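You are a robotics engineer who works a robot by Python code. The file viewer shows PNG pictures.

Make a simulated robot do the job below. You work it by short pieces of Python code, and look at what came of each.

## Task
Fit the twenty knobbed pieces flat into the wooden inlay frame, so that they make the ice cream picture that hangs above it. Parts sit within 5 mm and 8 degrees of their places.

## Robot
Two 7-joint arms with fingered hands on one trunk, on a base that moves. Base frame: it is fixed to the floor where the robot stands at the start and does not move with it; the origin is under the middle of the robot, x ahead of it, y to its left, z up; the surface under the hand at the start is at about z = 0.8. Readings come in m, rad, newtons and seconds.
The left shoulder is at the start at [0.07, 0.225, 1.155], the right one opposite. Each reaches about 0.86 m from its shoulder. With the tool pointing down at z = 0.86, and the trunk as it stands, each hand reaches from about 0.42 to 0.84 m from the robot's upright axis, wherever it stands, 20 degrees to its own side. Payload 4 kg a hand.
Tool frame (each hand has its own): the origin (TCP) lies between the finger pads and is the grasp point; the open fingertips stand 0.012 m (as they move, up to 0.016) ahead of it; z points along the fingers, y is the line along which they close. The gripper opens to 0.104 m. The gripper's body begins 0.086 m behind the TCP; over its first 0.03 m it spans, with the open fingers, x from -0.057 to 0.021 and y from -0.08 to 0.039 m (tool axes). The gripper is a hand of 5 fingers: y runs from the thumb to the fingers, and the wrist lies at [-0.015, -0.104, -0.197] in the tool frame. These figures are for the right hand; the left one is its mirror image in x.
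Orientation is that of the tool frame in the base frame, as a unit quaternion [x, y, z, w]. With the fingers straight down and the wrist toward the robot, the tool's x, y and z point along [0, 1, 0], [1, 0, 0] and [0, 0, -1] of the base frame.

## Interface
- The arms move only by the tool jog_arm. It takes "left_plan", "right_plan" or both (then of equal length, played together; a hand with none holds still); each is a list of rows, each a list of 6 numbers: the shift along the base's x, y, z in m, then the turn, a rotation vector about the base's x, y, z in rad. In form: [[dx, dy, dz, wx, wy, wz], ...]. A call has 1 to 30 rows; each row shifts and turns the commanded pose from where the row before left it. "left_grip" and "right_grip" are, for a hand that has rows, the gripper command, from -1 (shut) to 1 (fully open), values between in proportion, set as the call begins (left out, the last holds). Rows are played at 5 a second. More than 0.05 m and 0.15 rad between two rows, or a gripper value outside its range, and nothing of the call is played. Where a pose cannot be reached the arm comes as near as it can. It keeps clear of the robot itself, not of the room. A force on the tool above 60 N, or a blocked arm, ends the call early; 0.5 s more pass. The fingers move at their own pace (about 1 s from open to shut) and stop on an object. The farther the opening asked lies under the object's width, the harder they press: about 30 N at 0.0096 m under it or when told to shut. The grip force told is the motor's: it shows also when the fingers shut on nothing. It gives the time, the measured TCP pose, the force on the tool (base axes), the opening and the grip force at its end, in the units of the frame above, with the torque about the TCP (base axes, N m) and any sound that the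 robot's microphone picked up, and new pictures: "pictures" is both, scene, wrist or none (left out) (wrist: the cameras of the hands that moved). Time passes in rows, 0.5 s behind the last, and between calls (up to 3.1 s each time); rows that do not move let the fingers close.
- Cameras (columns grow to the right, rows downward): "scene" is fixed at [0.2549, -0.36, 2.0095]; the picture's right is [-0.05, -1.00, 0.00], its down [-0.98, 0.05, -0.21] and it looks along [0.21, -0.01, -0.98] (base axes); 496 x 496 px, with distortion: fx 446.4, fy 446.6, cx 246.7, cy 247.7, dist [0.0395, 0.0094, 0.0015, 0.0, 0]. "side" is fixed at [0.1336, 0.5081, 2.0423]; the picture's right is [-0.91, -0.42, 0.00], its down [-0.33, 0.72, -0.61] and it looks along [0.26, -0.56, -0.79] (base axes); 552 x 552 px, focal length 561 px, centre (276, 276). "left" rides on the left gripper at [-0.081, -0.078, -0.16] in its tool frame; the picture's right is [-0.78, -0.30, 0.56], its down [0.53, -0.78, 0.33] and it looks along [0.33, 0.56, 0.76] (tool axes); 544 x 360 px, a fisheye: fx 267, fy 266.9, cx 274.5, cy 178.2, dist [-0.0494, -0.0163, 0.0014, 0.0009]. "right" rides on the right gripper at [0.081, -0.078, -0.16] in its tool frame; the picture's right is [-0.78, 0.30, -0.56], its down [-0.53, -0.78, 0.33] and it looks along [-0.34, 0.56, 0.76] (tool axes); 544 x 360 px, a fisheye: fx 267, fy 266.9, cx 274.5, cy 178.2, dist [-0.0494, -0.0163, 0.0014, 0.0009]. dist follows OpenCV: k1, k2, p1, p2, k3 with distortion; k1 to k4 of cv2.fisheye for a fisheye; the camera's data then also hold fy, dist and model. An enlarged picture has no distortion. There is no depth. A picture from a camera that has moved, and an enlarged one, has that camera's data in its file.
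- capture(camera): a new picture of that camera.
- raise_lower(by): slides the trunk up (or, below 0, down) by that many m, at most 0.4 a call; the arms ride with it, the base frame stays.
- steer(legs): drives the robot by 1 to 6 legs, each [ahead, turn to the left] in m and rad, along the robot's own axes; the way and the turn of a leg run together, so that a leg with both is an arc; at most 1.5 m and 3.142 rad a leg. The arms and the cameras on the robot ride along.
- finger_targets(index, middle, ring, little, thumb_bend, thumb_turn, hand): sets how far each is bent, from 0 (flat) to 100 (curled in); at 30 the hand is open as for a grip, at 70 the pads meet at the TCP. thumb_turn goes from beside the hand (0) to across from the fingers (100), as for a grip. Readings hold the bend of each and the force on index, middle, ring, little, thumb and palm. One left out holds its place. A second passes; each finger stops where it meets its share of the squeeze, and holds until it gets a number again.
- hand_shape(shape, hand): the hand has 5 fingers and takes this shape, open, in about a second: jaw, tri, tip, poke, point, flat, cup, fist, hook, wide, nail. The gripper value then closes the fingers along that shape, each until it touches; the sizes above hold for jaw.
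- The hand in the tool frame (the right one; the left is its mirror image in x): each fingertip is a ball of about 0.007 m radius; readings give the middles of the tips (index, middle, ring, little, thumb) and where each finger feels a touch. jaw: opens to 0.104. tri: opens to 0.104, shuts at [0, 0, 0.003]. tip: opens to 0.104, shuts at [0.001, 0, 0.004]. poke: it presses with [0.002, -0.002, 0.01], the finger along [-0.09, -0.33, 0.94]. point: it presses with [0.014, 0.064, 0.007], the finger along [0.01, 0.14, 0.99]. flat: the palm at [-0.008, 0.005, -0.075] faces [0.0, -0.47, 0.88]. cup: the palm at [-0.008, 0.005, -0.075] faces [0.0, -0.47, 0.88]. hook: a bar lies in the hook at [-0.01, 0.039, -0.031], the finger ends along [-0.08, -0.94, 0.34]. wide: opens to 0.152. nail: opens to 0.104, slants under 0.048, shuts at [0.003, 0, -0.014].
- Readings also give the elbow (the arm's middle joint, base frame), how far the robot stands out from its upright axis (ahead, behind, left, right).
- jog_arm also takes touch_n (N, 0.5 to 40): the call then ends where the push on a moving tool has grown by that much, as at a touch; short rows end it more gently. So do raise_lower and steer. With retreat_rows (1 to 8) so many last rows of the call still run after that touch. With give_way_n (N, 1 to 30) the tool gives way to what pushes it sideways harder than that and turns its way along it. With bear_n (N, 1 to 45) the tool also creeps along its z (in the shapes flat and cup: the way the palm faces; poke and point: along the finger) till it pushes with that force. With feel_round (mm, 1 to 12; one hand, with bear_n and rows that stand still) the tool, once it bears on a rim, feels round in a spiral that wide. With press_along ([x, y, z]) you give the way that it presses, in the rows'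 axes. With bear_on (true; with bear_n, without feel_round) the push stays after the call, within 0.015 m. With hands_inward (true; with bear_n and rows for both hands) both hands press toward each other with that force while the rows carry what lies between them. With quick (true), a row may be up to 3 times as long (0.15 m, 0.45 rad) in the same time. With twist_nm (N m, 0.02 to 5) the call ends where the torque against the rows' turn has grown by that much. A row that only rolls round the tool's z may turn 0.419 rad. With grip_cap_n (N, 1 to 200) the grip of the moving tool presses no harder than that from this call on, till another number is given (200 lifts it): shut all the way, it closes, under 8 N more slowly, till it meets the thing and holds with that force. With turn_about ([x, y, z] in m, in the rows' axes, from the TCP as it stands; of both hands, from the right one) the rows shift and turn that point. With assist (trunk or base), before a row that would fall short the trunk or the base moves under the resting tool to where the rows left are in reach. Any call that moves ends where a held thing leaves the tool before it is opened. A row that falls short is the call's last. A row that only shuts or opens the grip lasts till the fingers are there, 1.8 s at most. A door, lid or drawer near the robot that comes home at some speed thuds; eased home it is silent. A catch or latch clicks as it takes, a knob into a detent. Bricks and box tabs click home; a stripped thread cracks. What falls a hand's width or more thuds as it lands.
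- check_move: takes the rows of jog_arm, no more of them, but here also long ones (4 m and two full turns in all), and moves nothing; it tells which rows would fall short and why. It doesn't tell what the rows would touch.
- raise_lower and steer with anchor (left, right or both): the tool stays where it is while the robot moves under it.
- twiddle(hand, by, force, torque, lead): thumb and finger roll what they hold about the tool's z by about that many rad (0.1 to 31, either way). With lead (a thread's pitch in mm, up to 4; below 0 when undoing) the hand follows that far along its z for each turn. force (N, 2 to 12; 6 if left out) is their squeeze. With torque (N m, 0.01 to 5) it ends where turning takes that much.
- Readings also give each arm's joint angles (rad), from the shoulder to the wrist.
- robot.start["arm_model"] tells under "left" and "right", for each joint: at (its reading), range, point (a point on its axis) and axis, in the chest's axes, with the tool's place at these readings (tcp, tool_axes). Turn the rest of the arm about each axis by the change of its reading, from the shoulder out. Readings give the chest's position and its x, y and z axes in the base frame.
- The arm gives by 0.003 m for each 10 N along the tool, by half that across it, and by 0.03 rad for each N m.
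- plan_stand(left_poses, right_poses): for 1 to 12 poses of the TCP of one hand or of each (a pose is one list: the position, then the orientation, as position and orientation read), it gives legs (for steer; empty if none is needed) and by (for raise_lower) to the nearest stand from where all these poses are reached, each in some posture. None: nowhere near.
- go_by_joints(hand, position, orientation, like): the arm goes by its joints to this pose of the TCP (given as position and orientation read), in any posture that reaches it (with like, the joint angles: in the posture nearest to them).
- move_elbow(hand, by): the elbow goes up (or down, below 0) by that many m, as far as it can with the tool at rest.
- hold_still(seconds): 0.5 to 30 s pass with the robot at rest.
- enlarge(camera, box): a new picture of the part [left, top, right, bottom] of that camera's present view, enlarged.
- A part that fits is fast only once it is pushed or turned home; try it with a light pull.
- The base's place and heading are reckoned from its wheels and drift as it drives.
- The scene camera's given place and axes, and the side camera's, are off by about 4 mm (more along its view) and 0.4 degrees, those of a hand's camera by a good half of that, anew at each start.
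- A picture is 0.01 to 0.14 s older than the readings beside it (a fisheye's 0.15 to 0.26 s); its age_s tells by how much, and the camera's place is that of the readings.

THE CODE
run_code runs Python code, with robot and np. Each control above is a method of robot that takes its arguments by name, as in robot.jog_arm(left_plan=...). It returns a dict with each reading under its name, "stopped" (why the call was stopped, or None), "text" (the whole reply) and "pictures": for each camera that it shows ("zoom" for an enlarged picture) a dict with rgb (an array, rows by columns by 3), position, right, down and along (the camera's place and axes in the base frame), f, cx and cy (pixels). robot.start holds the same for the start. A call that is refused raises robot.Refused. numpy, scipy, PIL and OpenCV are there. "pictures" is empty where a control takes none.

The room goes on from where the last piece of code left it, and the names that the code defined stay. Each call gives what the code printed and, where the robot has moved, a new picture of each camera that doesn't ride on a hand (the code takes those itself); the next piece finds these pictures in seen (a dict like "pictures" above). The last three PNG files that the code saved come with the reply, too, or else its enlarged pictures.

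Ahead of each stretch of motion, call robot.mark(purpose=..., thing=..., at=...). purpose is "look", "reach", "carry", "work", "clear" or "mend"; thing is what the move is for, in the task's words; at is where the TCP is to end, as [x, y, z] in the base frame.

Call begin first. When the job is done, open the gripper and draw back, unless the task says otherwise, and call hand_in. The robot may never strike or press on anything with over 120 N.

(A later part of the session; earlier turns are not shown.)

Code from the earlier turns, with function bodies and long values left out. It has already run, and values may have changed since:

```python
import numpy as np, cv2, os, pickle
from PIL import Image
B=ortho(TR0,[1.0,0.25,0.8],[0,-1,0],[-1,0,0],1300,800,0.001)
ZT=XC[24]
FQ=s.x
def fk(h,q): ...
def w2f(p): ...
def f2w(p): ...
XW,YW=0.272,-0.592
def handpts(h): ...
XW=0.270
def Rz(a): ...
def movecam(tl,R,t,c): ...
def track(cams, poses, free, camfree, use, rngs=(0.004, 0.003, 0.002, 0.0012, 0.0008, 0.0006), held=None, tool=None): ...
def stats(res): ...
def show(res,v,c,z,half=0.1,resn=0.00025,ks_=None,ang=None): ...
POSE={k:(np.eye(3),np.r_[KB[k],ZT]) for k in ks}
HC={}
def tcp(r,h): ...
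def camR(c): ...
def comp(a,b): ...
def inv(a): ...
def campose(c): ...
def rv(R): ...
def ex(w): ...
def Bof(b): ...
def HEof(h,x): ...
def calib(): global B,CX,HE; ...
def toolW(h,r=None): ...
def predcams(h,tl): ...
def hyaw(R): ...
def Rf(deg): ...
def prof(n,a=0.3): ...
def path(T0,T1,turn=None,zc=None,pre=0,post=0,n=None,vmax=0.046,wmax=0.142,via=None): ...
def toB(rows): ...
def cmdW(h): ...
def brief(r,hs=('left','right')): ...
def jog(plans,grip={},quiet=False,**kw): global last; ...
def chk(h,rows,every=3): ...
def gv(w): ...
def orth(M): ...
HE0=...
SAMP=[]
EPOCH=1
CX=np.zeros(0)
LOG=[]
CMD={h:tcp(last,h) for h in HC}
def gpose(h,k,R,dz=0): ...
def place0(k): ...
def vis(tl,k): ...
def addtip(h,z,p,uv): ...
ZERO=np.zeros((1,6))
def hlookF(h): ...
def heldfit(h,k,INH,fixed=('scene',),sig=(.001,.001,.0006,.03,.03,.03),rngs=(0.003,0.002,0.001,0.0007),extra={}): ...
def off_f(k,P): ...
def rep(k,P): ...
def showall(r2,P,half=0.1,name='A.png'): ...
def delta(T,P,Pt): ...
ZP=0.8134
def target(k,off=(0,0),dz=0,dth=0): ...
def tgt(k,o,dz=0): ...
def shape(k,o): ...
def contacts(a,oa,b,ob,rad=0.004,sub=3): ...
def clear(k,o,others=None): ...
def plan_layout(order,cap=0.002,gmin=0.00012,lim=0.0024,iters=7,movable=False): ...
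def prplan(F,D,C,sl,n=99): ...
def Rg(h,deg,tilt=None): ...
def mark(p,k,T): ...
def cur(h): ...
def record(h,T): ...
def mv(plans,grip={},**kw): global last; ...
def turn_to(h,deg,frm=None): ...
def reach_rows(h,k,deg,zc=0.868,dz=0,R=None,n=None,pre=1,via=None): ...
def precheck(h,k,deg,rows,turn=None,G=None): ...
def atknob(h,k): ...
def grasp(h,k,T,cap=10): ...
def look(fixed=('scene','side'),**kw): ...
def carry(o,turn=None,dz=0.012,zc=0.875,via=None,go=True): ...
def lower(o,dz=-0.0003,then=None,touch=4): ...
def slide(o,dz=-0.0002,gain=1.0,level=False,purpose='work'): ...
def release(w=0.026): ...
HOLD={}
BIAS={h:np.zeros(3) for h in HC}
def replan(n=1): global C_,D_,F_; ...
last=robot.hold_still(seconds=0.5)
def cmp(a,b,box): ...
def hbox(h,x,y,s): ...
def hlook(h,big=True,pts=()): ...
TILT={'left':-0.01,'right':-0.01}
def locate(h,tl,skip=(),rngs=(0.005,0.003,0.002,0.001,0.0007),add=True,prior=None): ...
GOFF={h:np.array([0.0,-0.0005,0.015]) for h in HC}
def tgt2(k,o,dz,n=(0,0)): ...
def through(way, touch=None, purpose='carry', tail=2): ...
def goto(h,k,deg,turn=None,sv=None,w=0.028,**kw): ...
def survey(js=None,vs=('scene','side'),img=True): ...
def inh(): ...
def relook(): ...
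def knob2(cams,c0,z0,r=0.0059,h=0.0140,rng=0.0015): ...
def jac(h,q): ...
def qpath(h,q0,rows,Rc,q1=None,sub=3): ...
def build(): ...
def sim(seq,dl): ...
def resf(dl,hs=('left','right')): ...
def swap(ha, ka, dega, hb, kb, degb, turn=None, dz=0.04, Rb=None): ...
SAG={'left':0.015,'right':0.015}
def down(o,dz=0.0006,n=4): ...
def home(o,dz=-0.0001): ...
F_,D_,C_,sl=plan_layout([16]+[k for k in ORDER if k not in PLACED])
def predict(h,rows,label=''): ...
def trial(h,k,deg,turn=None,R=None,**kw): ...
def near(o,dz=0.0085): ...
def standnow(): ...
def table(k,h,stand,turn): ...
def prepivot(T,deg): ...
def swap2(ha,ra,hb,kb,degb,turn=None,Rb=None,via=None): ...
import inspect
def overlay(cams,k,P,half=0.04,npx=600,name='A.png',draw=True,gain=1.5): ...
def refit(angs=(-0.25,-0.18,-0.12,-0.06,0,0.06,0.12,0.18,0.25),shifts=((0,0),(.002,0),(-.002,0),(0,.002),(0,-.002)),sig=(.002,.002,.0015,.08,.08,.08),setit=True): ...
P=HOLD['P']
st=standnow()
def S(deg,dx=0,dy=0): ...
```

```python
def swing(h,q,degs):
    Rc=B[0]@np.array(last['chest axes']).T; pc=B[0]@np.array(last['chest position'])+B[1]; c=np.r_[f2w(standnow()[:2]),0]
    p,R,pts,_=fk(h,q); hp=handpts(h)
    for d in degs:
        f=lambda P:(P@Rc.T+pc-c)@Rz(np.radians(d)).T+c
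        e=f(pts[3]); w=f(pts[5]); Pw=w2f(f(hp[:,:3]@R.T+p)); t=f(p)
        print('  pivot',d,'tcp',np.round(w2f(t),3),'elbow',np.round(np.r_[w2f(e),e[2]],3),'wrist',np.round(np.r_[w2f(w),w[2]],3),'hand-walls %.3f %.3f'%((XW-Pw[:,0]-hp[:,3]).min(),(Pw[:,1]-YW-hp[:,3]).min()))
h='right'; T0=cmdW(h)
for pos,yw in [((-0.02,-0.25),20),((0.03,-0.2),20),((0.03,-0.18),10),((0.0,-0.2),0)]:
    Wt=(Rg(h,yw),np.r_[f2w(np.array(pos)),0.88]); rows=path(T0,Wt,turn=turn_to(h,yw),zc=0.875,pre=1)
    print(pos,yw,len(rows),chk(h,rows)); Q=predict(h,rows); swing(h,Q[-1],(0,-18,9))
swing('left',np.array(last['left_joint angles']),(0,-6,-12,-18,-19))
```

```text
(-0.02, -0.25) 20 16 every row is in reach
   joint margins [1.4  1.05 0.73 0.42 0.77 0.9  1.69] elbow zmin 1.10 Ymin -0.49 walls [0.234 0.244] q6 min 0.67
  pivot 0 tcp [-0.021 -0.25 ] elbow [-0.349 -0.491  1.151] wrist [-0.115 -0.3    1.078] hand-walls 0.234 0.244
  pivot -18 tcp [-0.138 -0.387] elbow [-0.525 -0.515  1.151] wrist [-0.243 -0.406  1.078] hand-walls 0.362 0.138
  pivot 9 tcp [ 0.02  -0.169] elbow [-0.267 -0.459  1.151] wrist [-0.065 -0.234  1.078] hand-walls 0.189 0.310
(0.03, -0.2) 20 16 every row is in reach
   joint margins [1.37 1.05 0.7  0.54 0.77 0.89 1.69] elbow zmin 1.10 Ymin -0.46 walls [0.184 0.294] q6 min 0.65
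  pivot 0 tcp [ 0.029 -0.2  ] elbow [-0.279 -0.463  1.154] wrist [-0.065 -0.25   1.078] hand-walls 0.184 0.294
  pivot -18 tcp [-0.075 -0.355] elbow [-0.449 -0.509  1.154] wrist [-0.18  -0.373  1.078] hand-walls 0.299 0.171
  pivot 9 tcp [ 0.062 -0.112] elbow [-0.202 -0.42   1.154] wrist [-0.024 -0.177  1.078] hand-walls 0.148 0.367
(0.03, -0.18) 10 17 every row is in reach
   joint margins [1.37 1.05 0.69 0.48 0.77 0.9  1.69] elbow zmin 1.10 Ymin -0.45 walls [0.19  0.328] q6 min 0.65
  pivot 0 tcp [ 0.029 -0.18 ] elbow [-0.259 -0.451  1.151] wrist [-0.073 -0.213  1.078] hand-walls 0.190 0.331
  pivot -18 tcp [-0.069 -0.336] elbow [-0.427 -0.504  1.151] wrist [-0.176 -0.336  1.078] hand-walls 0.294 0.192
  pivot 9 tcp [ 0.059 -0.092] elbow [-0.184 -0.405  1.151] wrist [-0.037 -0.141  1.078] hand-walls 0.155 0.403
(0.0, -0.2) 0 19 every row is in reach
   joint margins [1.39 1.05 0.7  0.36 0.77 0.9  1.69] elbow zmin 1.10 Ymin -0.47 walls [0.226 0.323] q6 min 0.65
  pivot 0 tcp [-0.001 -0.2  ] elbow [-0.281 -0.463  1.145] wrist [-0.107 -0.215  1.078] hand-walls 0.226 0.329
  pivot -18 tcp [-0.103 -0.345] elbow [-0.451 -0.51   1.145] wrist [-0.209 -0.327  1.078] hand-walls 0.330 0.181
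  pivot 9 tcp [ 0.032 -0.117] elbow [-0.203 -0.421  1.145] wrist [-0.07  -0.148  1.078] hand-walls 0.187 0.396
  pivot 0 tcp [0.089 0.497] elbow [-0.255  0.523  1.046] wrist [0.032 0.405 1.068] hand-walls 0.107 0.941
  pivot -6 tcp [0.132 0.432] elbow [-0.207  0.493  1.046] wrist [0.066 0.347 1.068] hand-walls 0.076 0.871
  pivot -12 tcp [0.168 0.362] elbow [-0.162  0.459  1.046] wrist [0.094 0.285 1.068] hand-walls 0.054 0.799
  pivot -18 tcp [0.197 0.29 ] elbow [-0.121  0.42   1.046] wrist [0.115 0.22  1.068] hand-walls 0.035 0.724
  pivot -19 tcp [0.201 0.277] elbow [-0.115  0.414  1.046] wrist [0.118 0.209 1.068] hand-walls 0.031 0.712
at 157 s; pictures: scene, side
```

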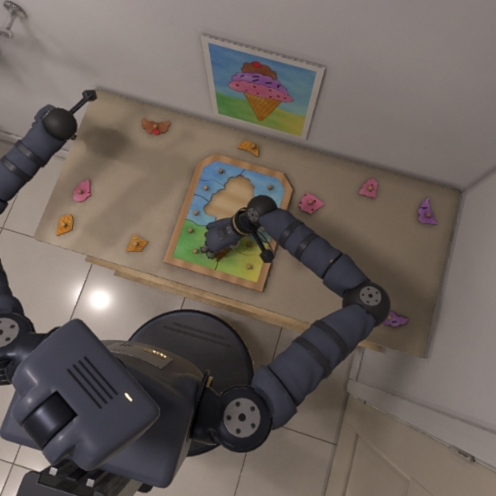

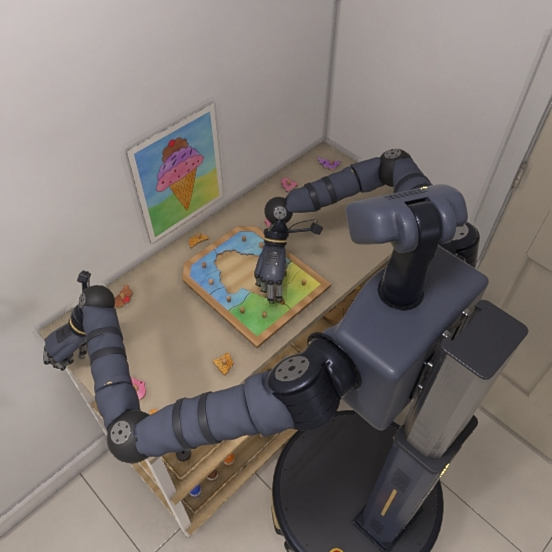

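```python
h='right'; T0=cmdW(h)
Wt=(Rg(h,30),np.r_[f2w(np.array((0.09,-0.14))),0.885]); rows=path(T0,Wt,turn=turn_to(h,30),zc=0.875,pre=1)
c=chk(h,rows); print(len(rows),c); Q=predict(h,rows); swing(h,Q[-1],(0,-18,9))
if c.startswith('every'):
    mark('clear',17,Wt); mv({h:np.vstack([rows,ZERO])}); swing(h,np.array(last['right_joint angles']),(0,-18,9)); survey(); replan()
```

```text
15 every row is in reach
   joint margins [1.31 1.05 0.65 0.74 0.77 0.89 1.69] elbow zmin 1.10 Ymin -0.42 walls [0.12  0.338] q6 min 0.64
  pivot 0 tcp [ 0.089 -0.14 ] elbow [-0.211 -0.413  1.169] wrist [ 0.005 -0.206  1.083] hand-walls 0.120 0.338
  pivot -18 tcp [ 0.001 -0.316] elbow [-0.369 -0.483  1.169] wrist [-0.1   -0.353  1.083] hand-walls 0.217 0.191
  pivot 9 tcp [ 0.112 -0.044] elbow [-0.142 -0.36   1.169] wrist [ 0.039 -0.122  1.083] hand-walls 0.095 0.422
 r t160.4 f[ 0.092  -0.1416] z0.8843 yaw29.9 | vs cmd [ 1.3 -2.1 -0.7] [-2. -0. -2.] | F[0.2, -0.5, -0.3] w0.0272 g0.0 | q[ 1.65  0.88 -1.91  1.7   1.28 -0.68  0.48] elb[-0.21 -0.41  1.17]
  pivot 0 tcp [ 0.091 -0.141] elbow [-0.21  -0.411  1.165] wrist [ 0.007 -0.205  1.079] hand-walls 0.118 0.339
  pivot -18 tcp [ 0.002 -0.317] elbow [-0.367 -0.482  1.165] wrist [-0.098 -0.353  1.079] hand-walls 0.215 0.191
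  pivot 9 tcp [ 0.114 -0.044] elbow [-0.141 -0.358  1.165] wrist [ 0.04  -0.121  1.079] hand-walls 0.093 0.423
  frame chg [-0.   -0.01  0.02] sc/0:415(0.08) si/0:569(0.04)
  piece 17 off X2.00 Y0.23 th-34.5mrad z-1.11 tilt(-0,1) chg [ 2.5 -0.2 -9.6] sd [0.06 0.06 0.21 5.32] 
  offs {18: [0.4, -0.5, 1.5], 16: [1.4, -0.3, 4.5], 19: [-0.3, 0.5, -3.0], 4: [0.7, 0.1, -1.5], 6: [-1.4, 0.4, -0.8], 3: [-0.4, -0.8, -5.0], 11: [0.8, 0.5, -0.8], 15: [2.3, -0.6, 6.6], 1: [-0.8, -0.6, -6.6], 7: [-0.5, 0.4, -6.3], 17: [2.0, 0.2, -34.5]}
 2 final [ 1.1 -0.1  0. ] drop [0.1 0.3 0. ] clear 0.76
 clearances {2: 0.8, 10: 2.0, 9: 2.0, 8: 2.0, 13: 2.0, 12: 0.9, 20: 1.0, 5: 0.9, 14: 0.9} slack 0.00
at 160 s; pictures: scene, side, B.png
```

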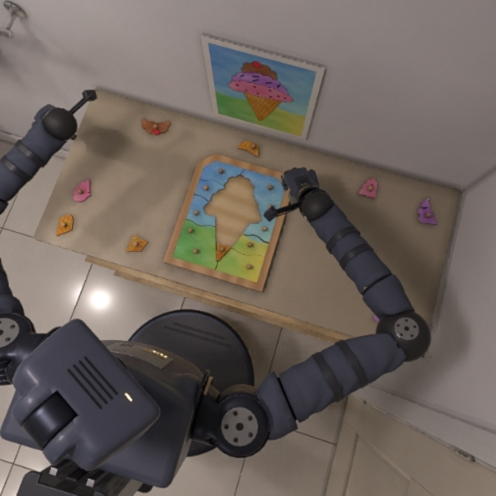

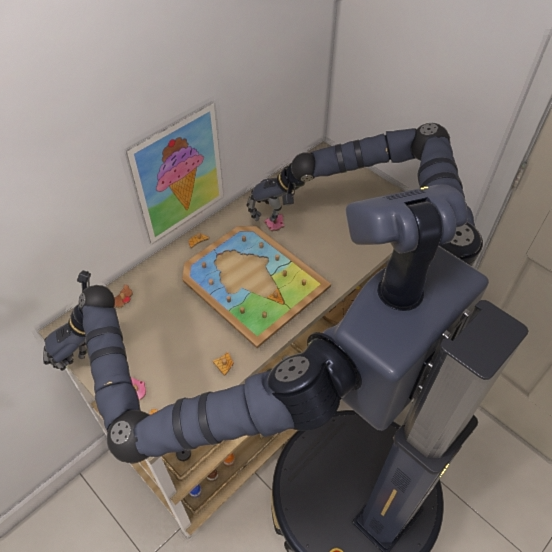

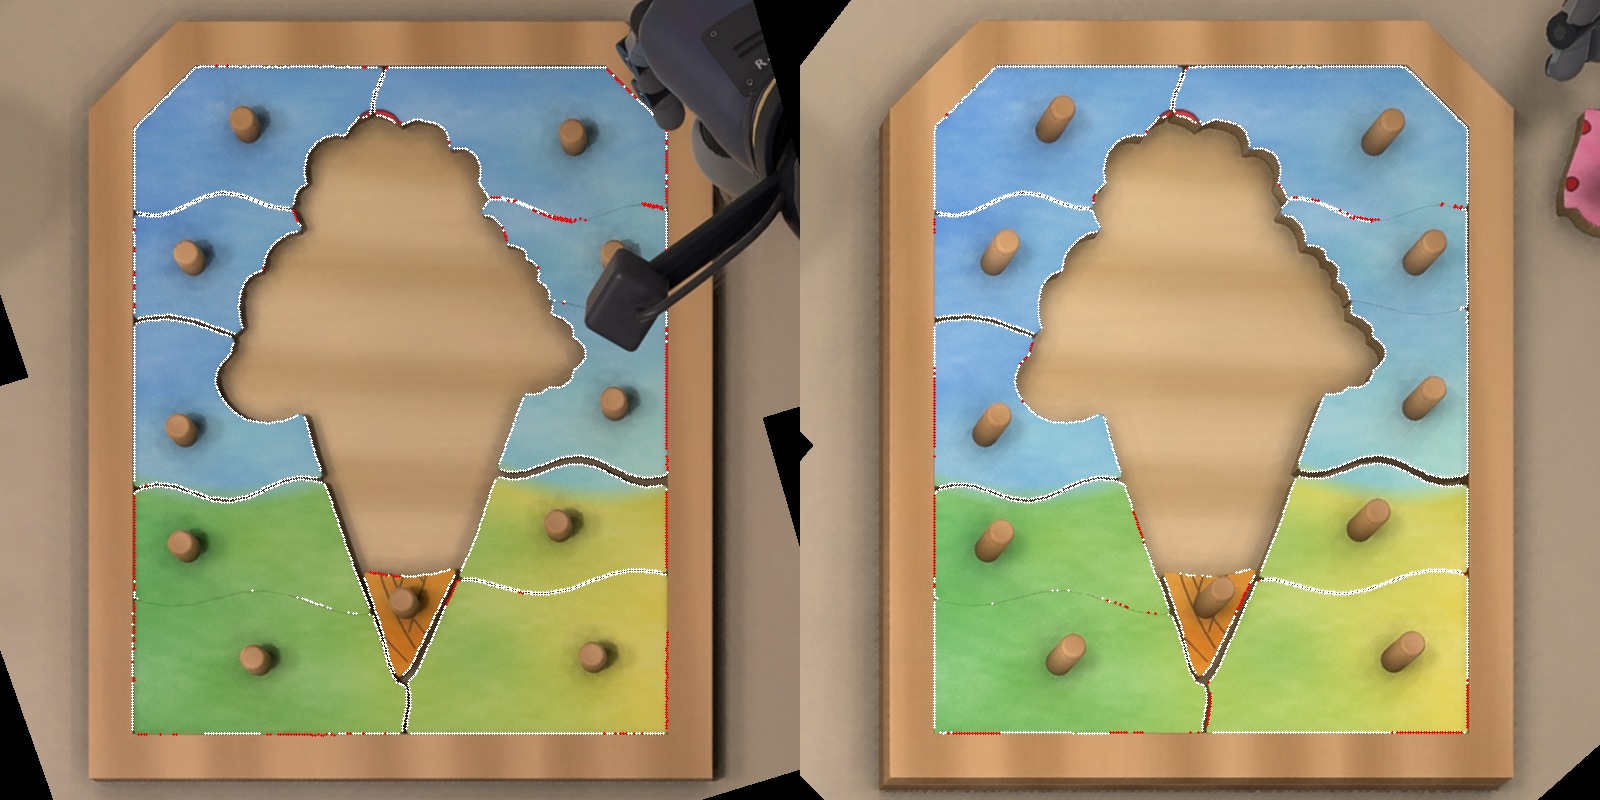

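```python
def pivot(deg,ahead=0.0,**kw):
    global last,EPOCH,CX
    r=robot.steer(legs=[[ahead,float(np.radians(deg))]],**kw); last=r; LOG.append(r); EPOCH+=1; CX=np.r_[CX,CX[-3:]]
    for h in('left','right'): CMD[h]=tcp(last,h)
    brief(r); print(standnow())
    return r
mark('reach',2,gpose('left',2,Rg('left',48),0.05))
r=pivot(-18)
for h in('left','right'): locate(h,hlook(h),rngs=(0.014,0.01,0.007,0.004,0.002,0.001,0.0007))
print(len(SAMP),[s[:2] for s in SAMP[-3:]])
```

```text
l t161.9 f[0.1933 0.3052] z0.8699 yaw49.2 | vs cmd [0. 0. 0.] [0. 0. 0.] | F[0.5, -0.2, -0.7] w0.0290 g0.0 | q[ 1.    0.87 -0.97  1.46  0.54 -1.67  1.53] elb[-0.13  0.43  1.05]
 r t161.9 f[ 0.0101 -0.3063] z0.8837 yaw13.2 | vs cmd [0. 0. 0.] [0. 0. 0.] | F[1.0, -0.1, -0.7] w0.0272 g0.0 | q[ 1.65  0.88 -1.91  1.7   1.28 -0.68  0.48] elb[-0.36 -0.48  1.16]
[-0.51072741  0.05311277 -0.27576802  1.15540944]
 loc [ 2.1 -8.3 -1.8 -5.5 -1.7 -5. ] sd [0.72 1.13 1.67 9.21 9.43 6.61] le/2:105(0.17)
 loc [ -6.8  -5.5  -1.2   3.9  -2.1 -10.5] sd [0.24 0.3  0.44 1.53 1.97 1.04] ri/12:54(0.11) ri/14:114(0.21) ri/15:67(0.28) ri/16:85(0.28) ri/18:115(0.21) ri/0:131(0.12)
60 [('right', 1), ('right', 1), ('right', 2)]
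at 162 s; pictures: scene, side, 954_zoom.png, 955_zoom.png, 956_zoom.png
```

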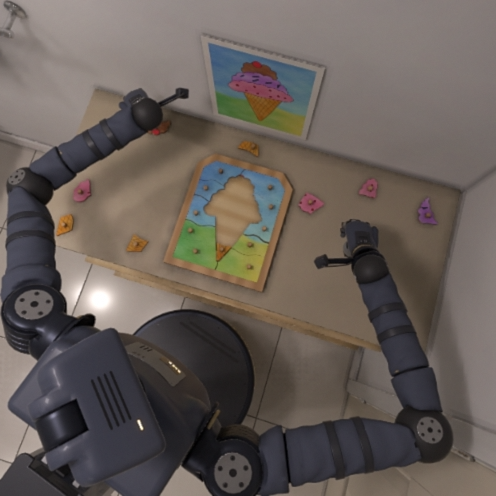

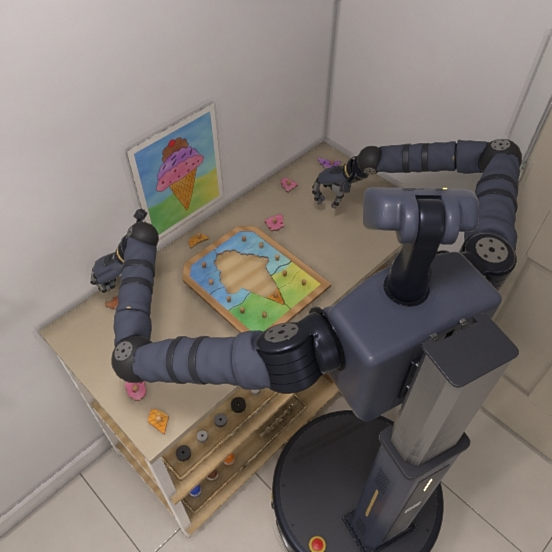

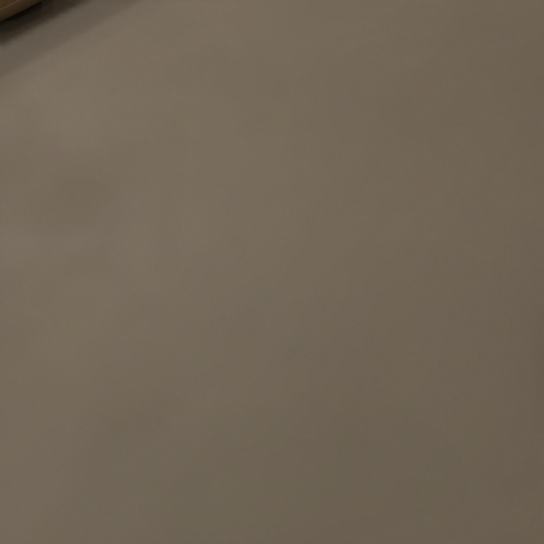

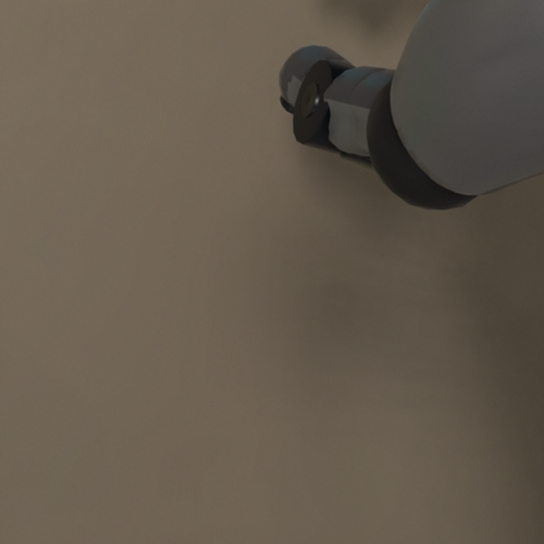

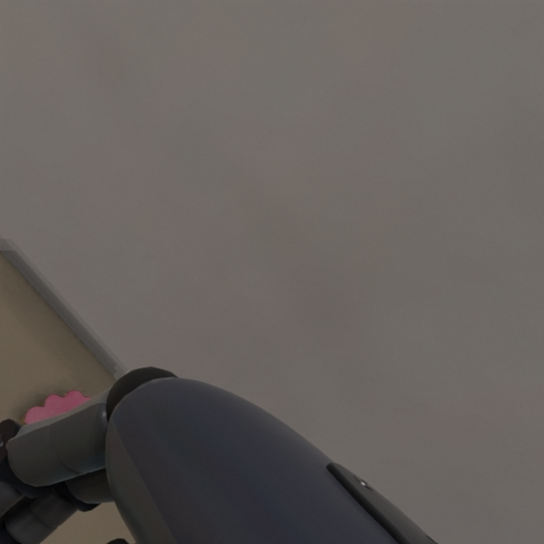

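```python
for h in('left','right'):
    T=comp(campose(HC[h]),inv(HE0[h])); print(h,'pic vs last',np.round((T[1]-tcp(last,h)[1])*1e3,2),np.round(rv(T[0]@tcp(last,h)[0].T)*1e3,1))
SAMP.pop(); TL={}
calib()
for it in range(2):
    for h in('right','left'):
        TL[h]=hlook(h); res,cpw=locate(h,TL[h],rngs=(0.012,0.007,0.004,0.002,0.001,0.0007) if it==0 else (0.004,0.002,0.001,0.0007),add=False)
        SAMP[:]=[s for s in SAMP if not(s[0]==h and s[1]==EPOCH)]; SAMP.append((h,EPOCH,campose(TL[h][0]),cpw)); calib(); print(np.round(CX[13:]*1e3,1))
print(standnow()); brief(last)
Image.fromarray(show(res,'left',POSE[2][1],ZT,0.09,0.0003)).save('A.png')
```

```text
left pic vs last [-1.48  0.7   1.38] [-0.8 -0.1 -0.4]
right pic vs last [ 0.83 -0.16 -0.21] [ 0.5 -2.3 -3.2]
 loc [-16.  -10.7  -1.    3.7  -1.6 -19.5] sd [0.24 0.31 0.44 1.51 2.06 1.09] ri/12:55(0.09) ri/14:124(0.21) ri/15:65(0.29) ri/16:87(0.28) ri/18:113(0.22) ri/0:132(0.11)
[ -0.6   1.8  -0.5  -4.6  -1.7  -9.2  -6.1  -3.6 -19.3]
 loc [ 3.  -1.7  2.   0.  -2.2 -5.4] sd [0.67 0.81 1.34 9.2  9.39 6.59] le/2:136(0.19)
[ -0.6   1.9  -0.5  -4.5  -1.6  -9.3  -3.3  -1.9 -23.9]
 loc [-0.5  0.1 -1.2  3.7 -2.4  3.9] sd [0.24 0.3  0.43 1.54 1.93 1.02] ri/12:49(0.14) ri/14:100(0.16) ri/15:58(0.31) ri/16:65(0.30) ri/18:116(0.19) ri/0:130(0.07)
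[ -0.6   1.9  -0.5  -4.5  -1.6  -9.3  -3.3  -1.7 -24.2]
 loc [ 0.4  0.   1.8  1.  -0.3 -4.5] sd [0.64 0.78 1.28 9.09 9.22 5.72] le/2:122(0.16)
[ -0.6   1.8  -0.5  -4.6  -1.7  -9.2  -3.1  -1.3 -25. ]
[-0.50942525  0.0540128  -0.29156852  1.15542351]
 l t161.9 f[0.1985 0.2949] z0.8699 yaw48.3 | vs cmd [0. 0. 0.] [0. 0. 0.] | F[0.5, -0.2, -0.7] w0.0290 g0.0 | q[ 1.    0.87 -0.97  1.46  0.54 -1.67  1.53] elb[-0.12  0.42  1.05]
 r t161.9 f[ 0.0056 -0.3136] z0.8837 yaw12.3 | vs cmd [0. 0. 0.] [0. 0. 0.] | F[1.0, -0.1, -0.7] w0.0272 g0.0 | q[ 1.65  0.88 -1.91  1.7   1.28 -0.68  0.48] elb[-0.37 -0.48  1.16]
at 162 s; pictures: A.png
```

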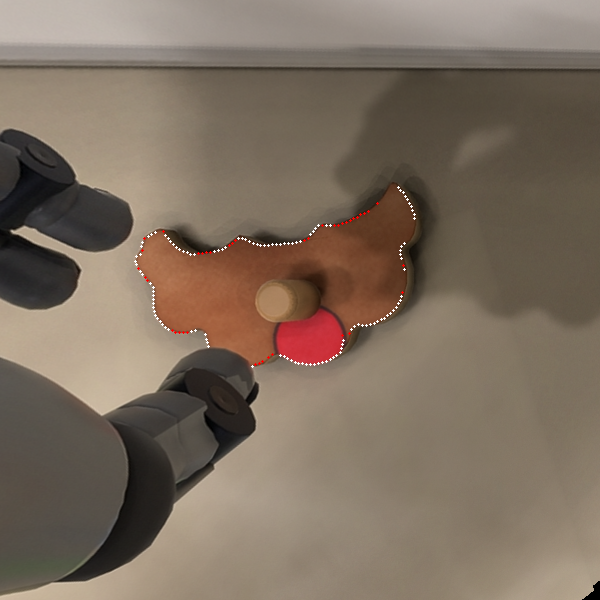

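```python
h='left'; T=comp(cpw,inv(HE[h])); print(np.round(w2f(T[1]),4),T[1][2],np.round(w2f(POSE[2][1]),4),BIAS,GOFF,TILT,SAG)
for d in (48,52,56): trial('left',2,d,turn=-188.5)
```

```text
[0.197  0.2953] 0.8731249073390253 [0.1982 0.2915] {'left': array([0., 0., 0.]), 'right': array([0., 0., 0.])} {'left': array([0.0003, 0.    , 0.015 ]), 'right': array([ 0.    , -0.0005,  0.015 ])} {'left': -0.01, 'right': -0.01} {'left': 0.015, 'right': 0.015}
2 48 -140 every row is in reach
   joint margins [1.7  0.69 1.42 0.65 1.08 0.3  1.2 ] elbow zmin 1.03 Ymin 0.24 walls [0.024 0.539] q6 min 0.98
2 52 -136 every row is in reach
   joint margins [1.72 0.73 1.43 0.72 1.08 0.31 1.28] elbow zmin 1.02 Ymin 0.25 walls [0.028 0.539] q6 min 0.98
2 56 -132 every row is in reach
   joint margins [1.73 0.76 1.44 0.77 1.08 0.27 1.33] elbow zmin 1.02 Ymin 0.26 walls [0.019 0.54 ] q6 min 0.99
at 162 s; pictures: scene, side
```

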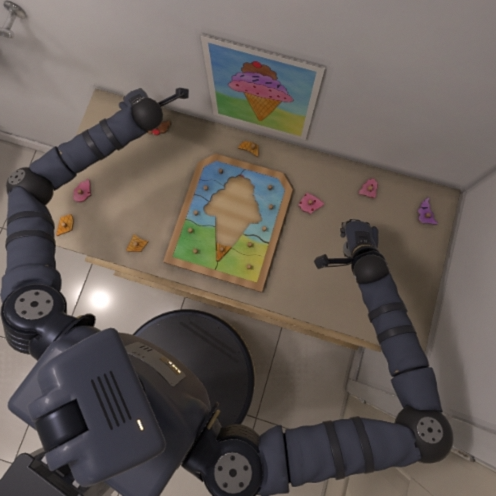

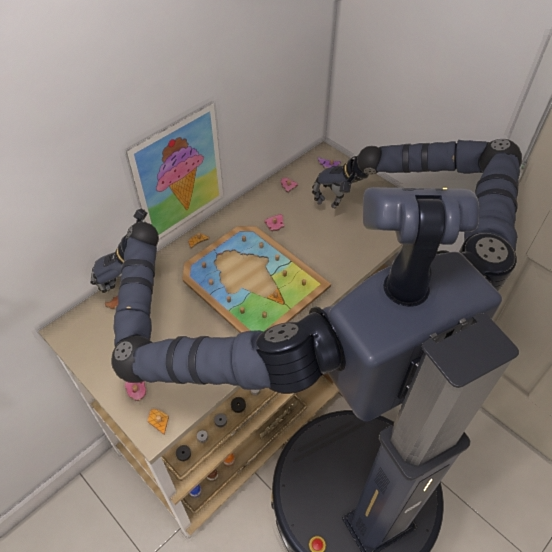

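```python
h='left'; k=2
T=comp(cpw,inv(HE[h])); T=(T[0],T[1]-[0,0,0.0008]); G=gpose(h,k,Rg(h,50))
d=np.r_[G[1]-T[1],rv(G[0]@T[0].T)]; lat=d*[1,1,0,1,1,1]; dn=d*[0,0,1,0,0,0]
rows=np.array([lat*0.6+dn*0.2,lat*0.4+dn*0.35,dn*0.3,dn*0.15]); print(np.round(d*1e3,1))
mark('reach',k,G); mv({h:np.vstack([rows,ZERO,ZERO])},{h:gv(0.028)}); T=atknob(h,k)
```

```text
[ -0.2  -4.3 -51.9  -6.4   0.5  33.4]
 l t163.1 f[0.1989 0.2909] z0.8177 yaw50.3 | vs cmd [-0.8  0.4 -0.3] [-3. -0.  1.] | F[-0.4, 0.0, 0.8] w0.0290 g0.0 | q[ 0.93  0.82 -0.98  1.38  0.49 -1.59  1.6 ] elb[-0.12  0.41  1.02]
 loc [ 0.3  2.1  1.6  0.9 -0.4  0.2] sd [0.5  1.02 1.51 9.53 9.79 9.19] le/2:49(0.07)
 knob in tool [-1.  -0.5 14.4]
at 163 s; pictures: scene, side, 995_zoom.png, 996_zoom.png, 997_zoom.png
```

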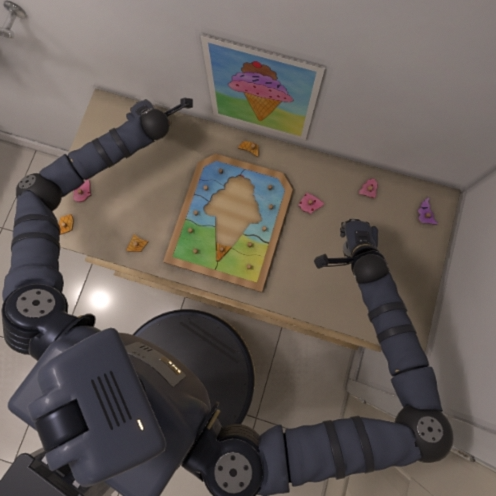

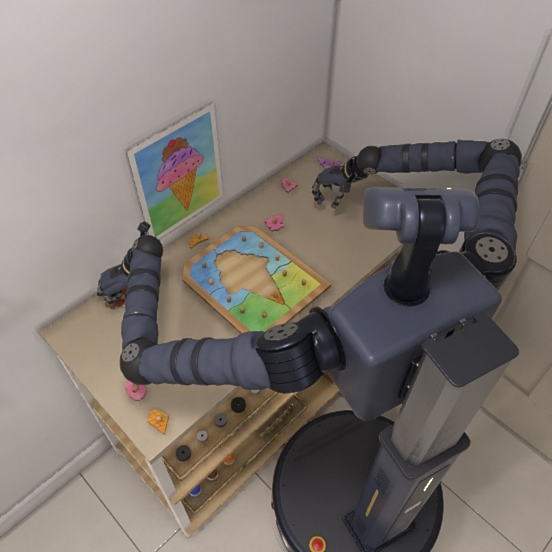

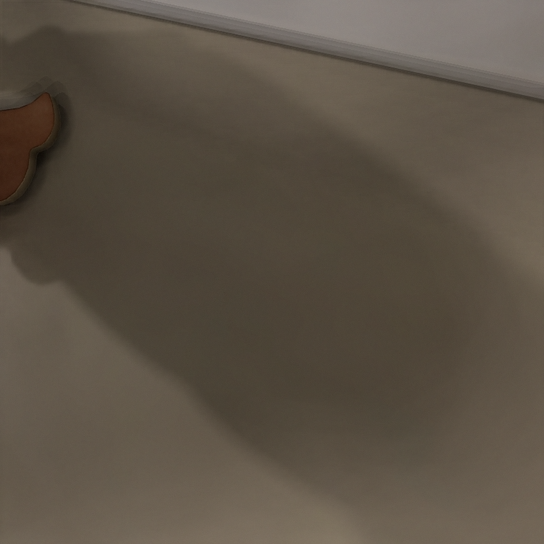

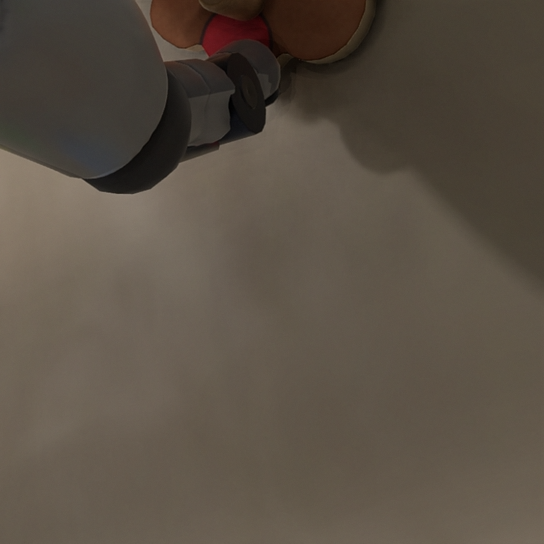

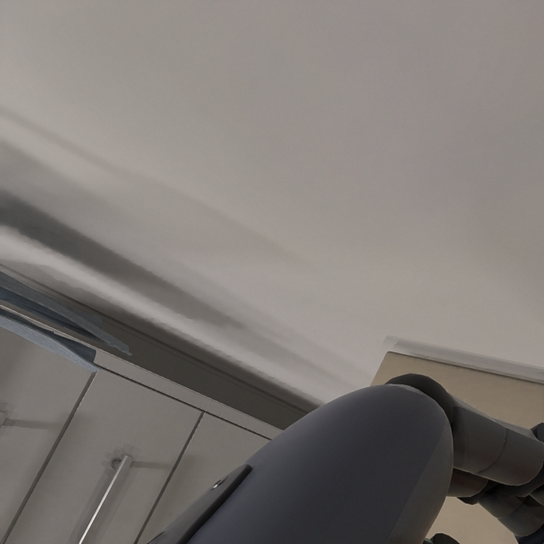

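```python
print(last['left_finger forces'])
grasp('left',2,T); inh()
o2=np.array([-0.0003,0.0003,0]); print(clear(2,o2),clear(2,D_[2]))
via=Rz(FQ[2])@[-0.035,0,0]
TG=comp(tgt(2,o2,0.013),inv(HOLD['INH'])); predict('left',path(HOLD['T'],TG,turn=np.radians(-188.5),zc=0.875,pre=1,post=2,via=via))
fz=last['left_finger forces']
if min(fz[0],fz[1])>1 and carry(o2,turn=-188.5,dz=0.013,via=via): look(); inh(); overlay(HOLD['r2']['cams'],2,HOLD['P'],half=0.06,name='B.png')
```

```text
[0.1, 0.0, 0.0, 0.1, 0.0, 0.0]
 l t164.2 f[0.2004 0.2912] z0.8188 yaw50.3 | vs cmd [0.9 0.1 0.9] [-2. -0.  0.] | F[-0.8, -1.1, 0.9] w0.0060 g0.1 | q[ 0.93  0.82 -0.98  1.38  0.49 -1.59  1.6 ] elb[-0.12  0.41  1.02]
 fingers [0.9, 0.0, 0.0, 0.0, 2.0, 0.0]
 loc [0. 0. 0. 0. 0. 0.] sd [0.5 0.5 0.5 2.  2.  2. ] 
 piece moved [-0.4  0.9  0.   0.9  0.1  2.8] le/2:30(0.12) in tool [-0.  -0.4 14.4]
in hand [-0.  -0.4 14.4] [   -3.     7. -1000.] [[-0.0086, 0.0093, 0.0044], [0.0082, 0.0097, 0.004], [-0.0001, -0.0127, 0.0022]]
{18: 1.13, 16: 0.47, 4: 0.72, 11: 0.77} {18: 0.76, 16: 0.76, 4: 0.76, 11: 0.94}
   joint margins [1.7  0.69 1.42 0.64 1.08 0.32 1.23] elbow zmin 1.02 Ymin 0.23 walls [0.024 0.534] q6 min 0.98
at 164 s; pictures: scene, side, C.png
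```

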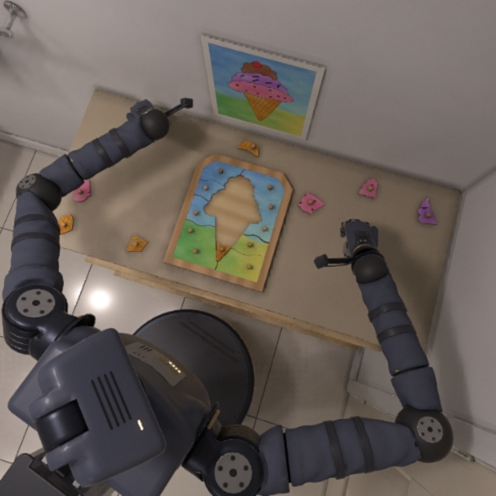

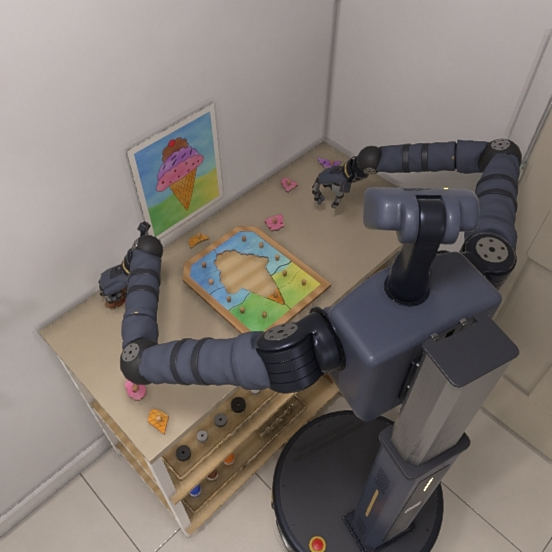

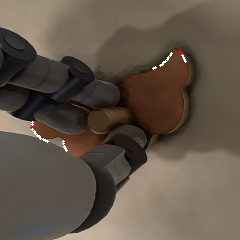

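```python
last=robot.hold_still(seconds=0.5); brief(last,['left']); print(last['left_finger forces'],last['left_fingertips'] if 'left_fingertips' in last else [k_ for k_ in last if 'left' in k_]); inh()
```

```text
l t164.7 f[0.2002 0.2915] z0.8186 yaw50.3 | vs cmd [0.6 0.4 0.5] [-2. -0.  0.] | F[0.4, -0.9, -0.2] w0.0065 g3.9 | q[ 0.93  0.82 -0.98  1.38  0.49 -1.59  1.6 ] elb[-0.12  0.41  1.02]
[1.1, 0.3, 0.1, 0.0, 1.3, 0.1] [[-0.0091, 0.0098, 0.0045], [0.0086, 0.0071, 0.003], [0.025, -0.0069, -0.0542], [0.036, -0.0085, -0.0619], [0.0004, -0.0129, 0.0032]]
in hand [-0.  -0.4 14.4] [   -3.     7. -1000.] [[-0.0091, 0.0098, 0.0045], [0.0086, 0.0071, 0.003], [0.0004, -0.0129, 0.0032]]
at 165 s; pictures: scene, side
```

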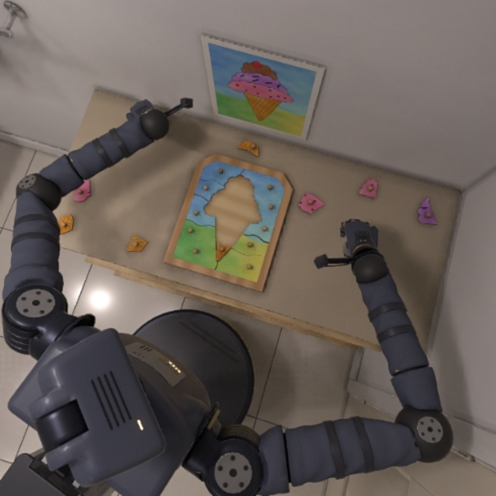

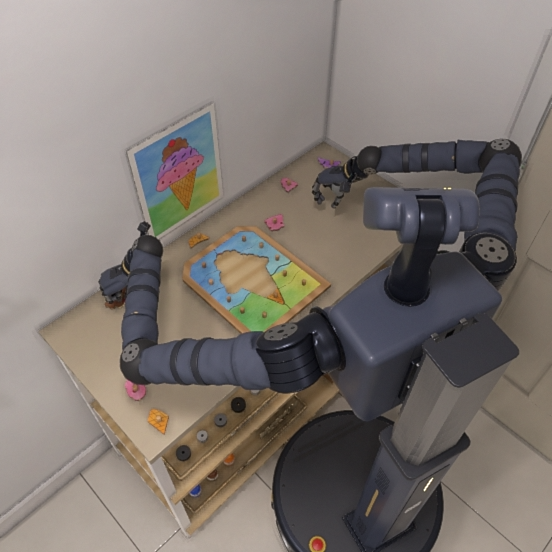

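```python
pw=None
for r in LOG:
    if 'left_gripper_width' in r:
        w=r['left_gripper_width']
        if w<0.012 and (pw is None or abs(w-pw)>0.0002): print(r['time'],w,r['left_grasp_force'],r['left_finger forces'],np.round(np.array(r['left_fingertips'])[[0,1,4]]*1e3,1).tolist())
        pw=w
print(last['text'])
```

```text
51.4 0.0032 7.1 [2.8, 3.5, 0.0, 0.0, 5.8, 0.1] [[-9.1, 7.8, 4.2], [9.0, 7.7, 4.1], [-0.3, -10.7, 2.6]]
55.4 0.0023 6.9 [3.8, 4.8, 0.0, 0.0, 6.9, 0.1] [[-9.1, 6.9, 3.4], [7.9, 6.0, 3.8], [-1.4, -10.8, 3.2]]
64.0 0.0032 7.1 [3.6, 4.5, 0.0, 0.1, 6.5, 0.1] [[-9.5, 4.9, 4.0], [9.0, 7.8, 3.9], [-0.2, -11.2, 3.2]]
66.7 0.0037 6.8 [3.8, 5.3, 0.1, 0.0, 6.3, 0.2] [[-8.7, 5.3, 4.0], [9.0, 7.8, 3.9], [-0.2, -11.2, 3.2]]
68.5 0.0029 6.5 [4.0, 5.3, 0.1, 0.0, 5.1, 0.0] [[-8.7, 5.3, 4.0], [10.0, 7.6, 3.6], [-0.5, -9.8, 2.2]]
69.8 0.0017 2.1 [1.9, 3.6, 0.1, 0.0, 2.7, 0.0] [[-8.8, 5.6, 5.0], [9.1, 8.6, 3.7], [-0.5, -10.8, 2.5]]
76.0 0.0044 6.9 [4.3, 2.9, 0.0, 0.0, 5.3, 0.0] [[-9.0, 11.1, 3.9], [9.2, 5.8, 2.9], [0.4, -9.3, 2.8]]
116.3 0.0056 5.7 [2.8, 3.0, 0.1, 0.0, 3.5, 0.0] [[-9.6, 5.6, 3.7], [8.2, 9.6, 3.7], [0.1, -10.7, 1.5]]
120.4 0.0035 2.1 [1.8, 2.6, 0.0, 0.1, 2.1, 0.1] [[-8.8, 6.9, 3.9], [8.2, 9.6, 3.7], [0.4, -10.8, 4.1]]
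129.2 0.0047 7.2 [2.9, 3.3, 0.1, 0.0, 5.2, 0.0] [[-9.1, 6.0, 3.7], [9.0, 7.9, 4.2], [0.3, -10.5, 2.2]]
134.9 0.0041 9.0 [6.3, 7.3, 0.0, 0.0, 8.2, 0.1] [[-9.1, 6.0, 3.7], [7.9, 9.0, 4.3], [0.0, -9.9, 2.9]]
164.2 0.006 0.1 [0.9, 0.0, 0.0, 0.0, 2.0, 0.0] [[-8.6, 9.3, 4.4], [8.2, 9.7, 4.0], [-0.1, -12.7, 2.2]]
time: 164.7
left_position: [0.8885, -0.0994, 0.8188]
left_orientation: [0.489, 0.872, 0.003, 0.003]
left_force: [0.4, -0.9, -0.2]
left_mean force: [0.01, 0.06, 0.36]
left_wrist_torque: [-0.02, 0.01, 0.02]
left_gripper_width: 0.0065
left_grasp_force: 3.9
left_shape: tri
left_bend: [68.0, 70.0, 95.0, 96.0, 67.0, 100.0]
left_finger forces: [1.1, 0.3, 0.1, 0.0, 1.3, 0.1]
left_fingertips: [[-0.0091, 0.0098, 0.0045], [0.0086, 0.0071, 0.003], [0.025, -0.0069, -0.0542], [0.036, -0.0085, -0.0619], [0.0004, -0.0129, 0.0032]]
left_touch: [[-0.0054, 0.0049, 0.0044], -, -, -, [-0.0024, -0.0064, 0.004]]
left_joint angles: [0.93, 0.82, -0.984, 1.384, 0.49, -1.59, 1.597]
left_elbow: [0.6201, 0.1184, 1.0226]
right_position: [0.5088, -0.6098, 0.8837]
right_orientation: [0.747, 0.665, 0.001, 0.004]
right_force: [0.3, -0.2, 0.2]
right_mean force: [-0.25, 0.23, -0.26]
right_wrist_torque: [-0.01, 0.02, -0.01]
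right_gripper_width: 0.0272
right_grasp_force: 0.0
right_shape: tri
right_bend: [60.0, 60.0, 95.0, 96.0, 60.0, 100.0]
right_finger forces: [0.0, 0.1, 0.1, 0.1, 0.0, 0.0]
right_fingertips: [[0.0089, 0.02, 0.0027], [-0.0076, 0.0197, 0.0046], [-0.0252, -0.0071, -0.0563], [-0.0362, -0.0092, -0.0613], [0.0001, -0.0206, 0.0029]]
right_joint angles: [1.646, 0.883, -1.906, 1.705, 1.283, -0.684, 0.482]
right_elbow: [0.1071, -0.6519, 1.1642]
trunk travel left (down, up): [-0.651, 0.289]
robot x, y, heading: [0.1393, -0.0956, -0.622]
stands out: [0.658, 0.27, 0.532, 0.544]
chest position: [0.1394, -0.0967, 1.155]
chest axes: [[0.8142, -0.5807, 0.0], [0.5807, 0.8142, 0.0001], [0.0, -0.0001, 1.0]]
at 165 s; pictures: none, as the robot has not moved
```

```python
r=mv({'left':np.zeros((2,6))},{'left':gv(0.0005)},grip_cap_n=9); print(r['left_finger forces'],r['left_fingertips'],r['left_touch'])
```

```text
l t165.6 f[0.2003 0.2914] z0.8184 yaw50.3 | vs cmd [0.7 0.3 0.3] [-2. -0.  0.] | F[-0.1, -0.4, 0.7] w0.0050 g6.4 | q[ 0.93  0.82 -0.98  1.38  0.49 -1.59  1.6 ] elb[-0.12  0.41  1.02]
[4.1, 1.5, 0.0, 0.1, 4.6, 0.0] [[-0.0091, 0.0098, 0.0045], [0.0085, 0.0046, 0.0025], [0.0257, -0.0064, -0.0624], [0.0358, -0.0071, -0.069], [0.0, -0.0104, 0.0034]] [[-0.006, 0.0056, 0.0045], [0.0036, 0.0032, 0.0017], None, None, [-0.0013, -0.0043, 0.0028]]
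at 166 s; pictures: scene, side
```

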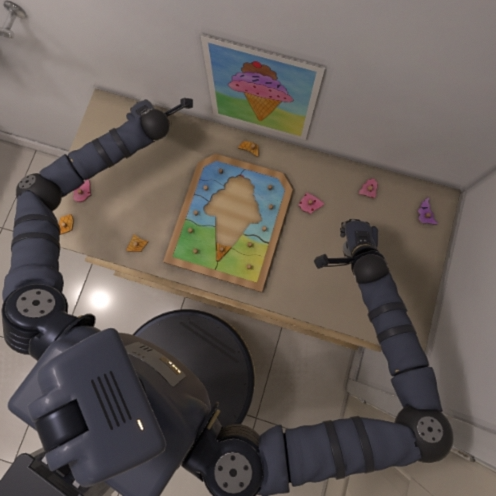

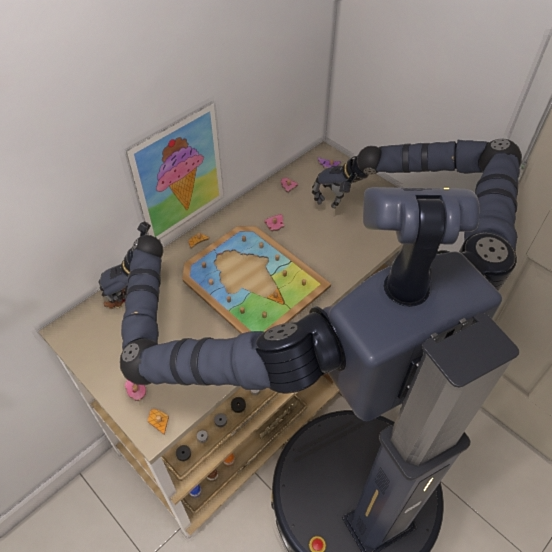

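```python
def regrip_fit():
    h,k=HOLD['h'],HOLD['k']; T=HOLD['T']; tl=hlook(h); cp=comp(T,HE[h])
    t2=movecam(tl,cp[0]@camR(tl[0]).T,cp[1]-tl[0]['position'],tl[0]['position']); best_=None
    for a in (0,-0.08,0.08,-0.16,0.16):
        ps=dict(POSE); ps[k]=(Rz(a)@HOLD['P'][0],HOLD['P'][1])
        r=track({h:t2},ps,{k:[.003,.003,.0003,.015,.015,.08]},{},{h:[k]},rngs=(0.004,0.003,0.002,0.001,0.0007)); n=sum((abs(m[3])<0.00025).sum() for m in r['M'])
        if best_ is None or n>best_[0]+2: best_=(n,a,r)
    r=best_[2]; P=r['poses'][k]; print(' regrip fit',best_[:2],np.round((P[1]-POSE[k][1])*1e3,1),np.round(rv(P[0]@POSE[k][0].T)*1e3),stats(r))
    HOLD.update(P=P,INH=comp(inv(T),P),r2=r); overlay(r['cams'],k,P,half=0.06,name='C.png')
regrip_fit(); inh()
o2=np.array([0.0,0.0003,0])
if carry(o2,turn=-188.5,dz=0.013,via=via): look(); inh(); overlay(HOLD['r2']['cams'],2,HOLD['P'],half=0.06,name='B.png')
```

```text
regrip fit (np.int64(37), -0.16) [2.3 2.  0. ] [ -0.  -1. -74.] le/2:37(0.08)
in hand [-0.4  2.5 14.4] [   -1.     7. -1000.] [[-0.0091, 0.0098, 0.0045], [0.0085, 0.0046, 0.0025], [0.0, -0.0104, 0.0034]]
28 every row is in reach
 l t168.4 f[0.1347 0.1895] z0.8753 yaw-16.2 | vs cmd [ 79.4 162.4  36.2] [   9.   -5. 2059.] | F[-0.6, -0.4, 0.1] w0.0000 g8.8 | q[ 0.91  1.06 -1.    1.82  0.83 -1.12  0.76] elb[-0.16  0.47  1.06]
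 STOPPED stopped in row 12 (left hand): the held thing left the tool; the commanded pose is now the measured one
  > stopped in row 12 (left hand): the held thing left the tool; the commanded pose is now the measured one
 l t169.3 f[0.1347 0.1894] z0.8754 yaw-15.9 | vs cmd [ 0.  -0.1  0.1] [-1.  2.  4.] | F[0.2, 0.4, 0.3] w0.0000 g9.3 | q[ 0.91  1.06 -1.    1.82  0.83 -1.12  0.76] elb[-0.16  0.47  1.06]
 fingers [0.0, 0.0, 0.0, 0.0, 0.0, 0.1]
 loc [ 0.3  4.1  1.4  2.1 -1.6  6.1] sd [0.15 0.1  0.37 1.82 1.97 0.67] le/4:250(0.06) le/7:69(0.08) le/10:96(0.11) le/11:176(0.09) le/18:142(0.10) le/0:198(0.05)
 held [ 0.   -0.    0.   -0.02 -0.02 -0.01] sd [ 1.    0.96  0.6  29.99 30.   29.7 ] sc/2:1(0.32)
 tool err [ 24.12 180.87  34.79] [   9.5   -5.2 2064.9]
piece 2 off X28.98 Y181.87 th2064.8mrad z46.77 tilt(-10,-4) clear {}
in hand [-0.4  2.6 14.4] [   -1.     7. -1000.] [[-0.0091, 0.0046, 0.0043], [0.0102, 0.0034, 0.0042], [0.0001, -0.0037, 0.0029]]
at 175 s; pictures: scene, side, C.png, A.png, B.png
```

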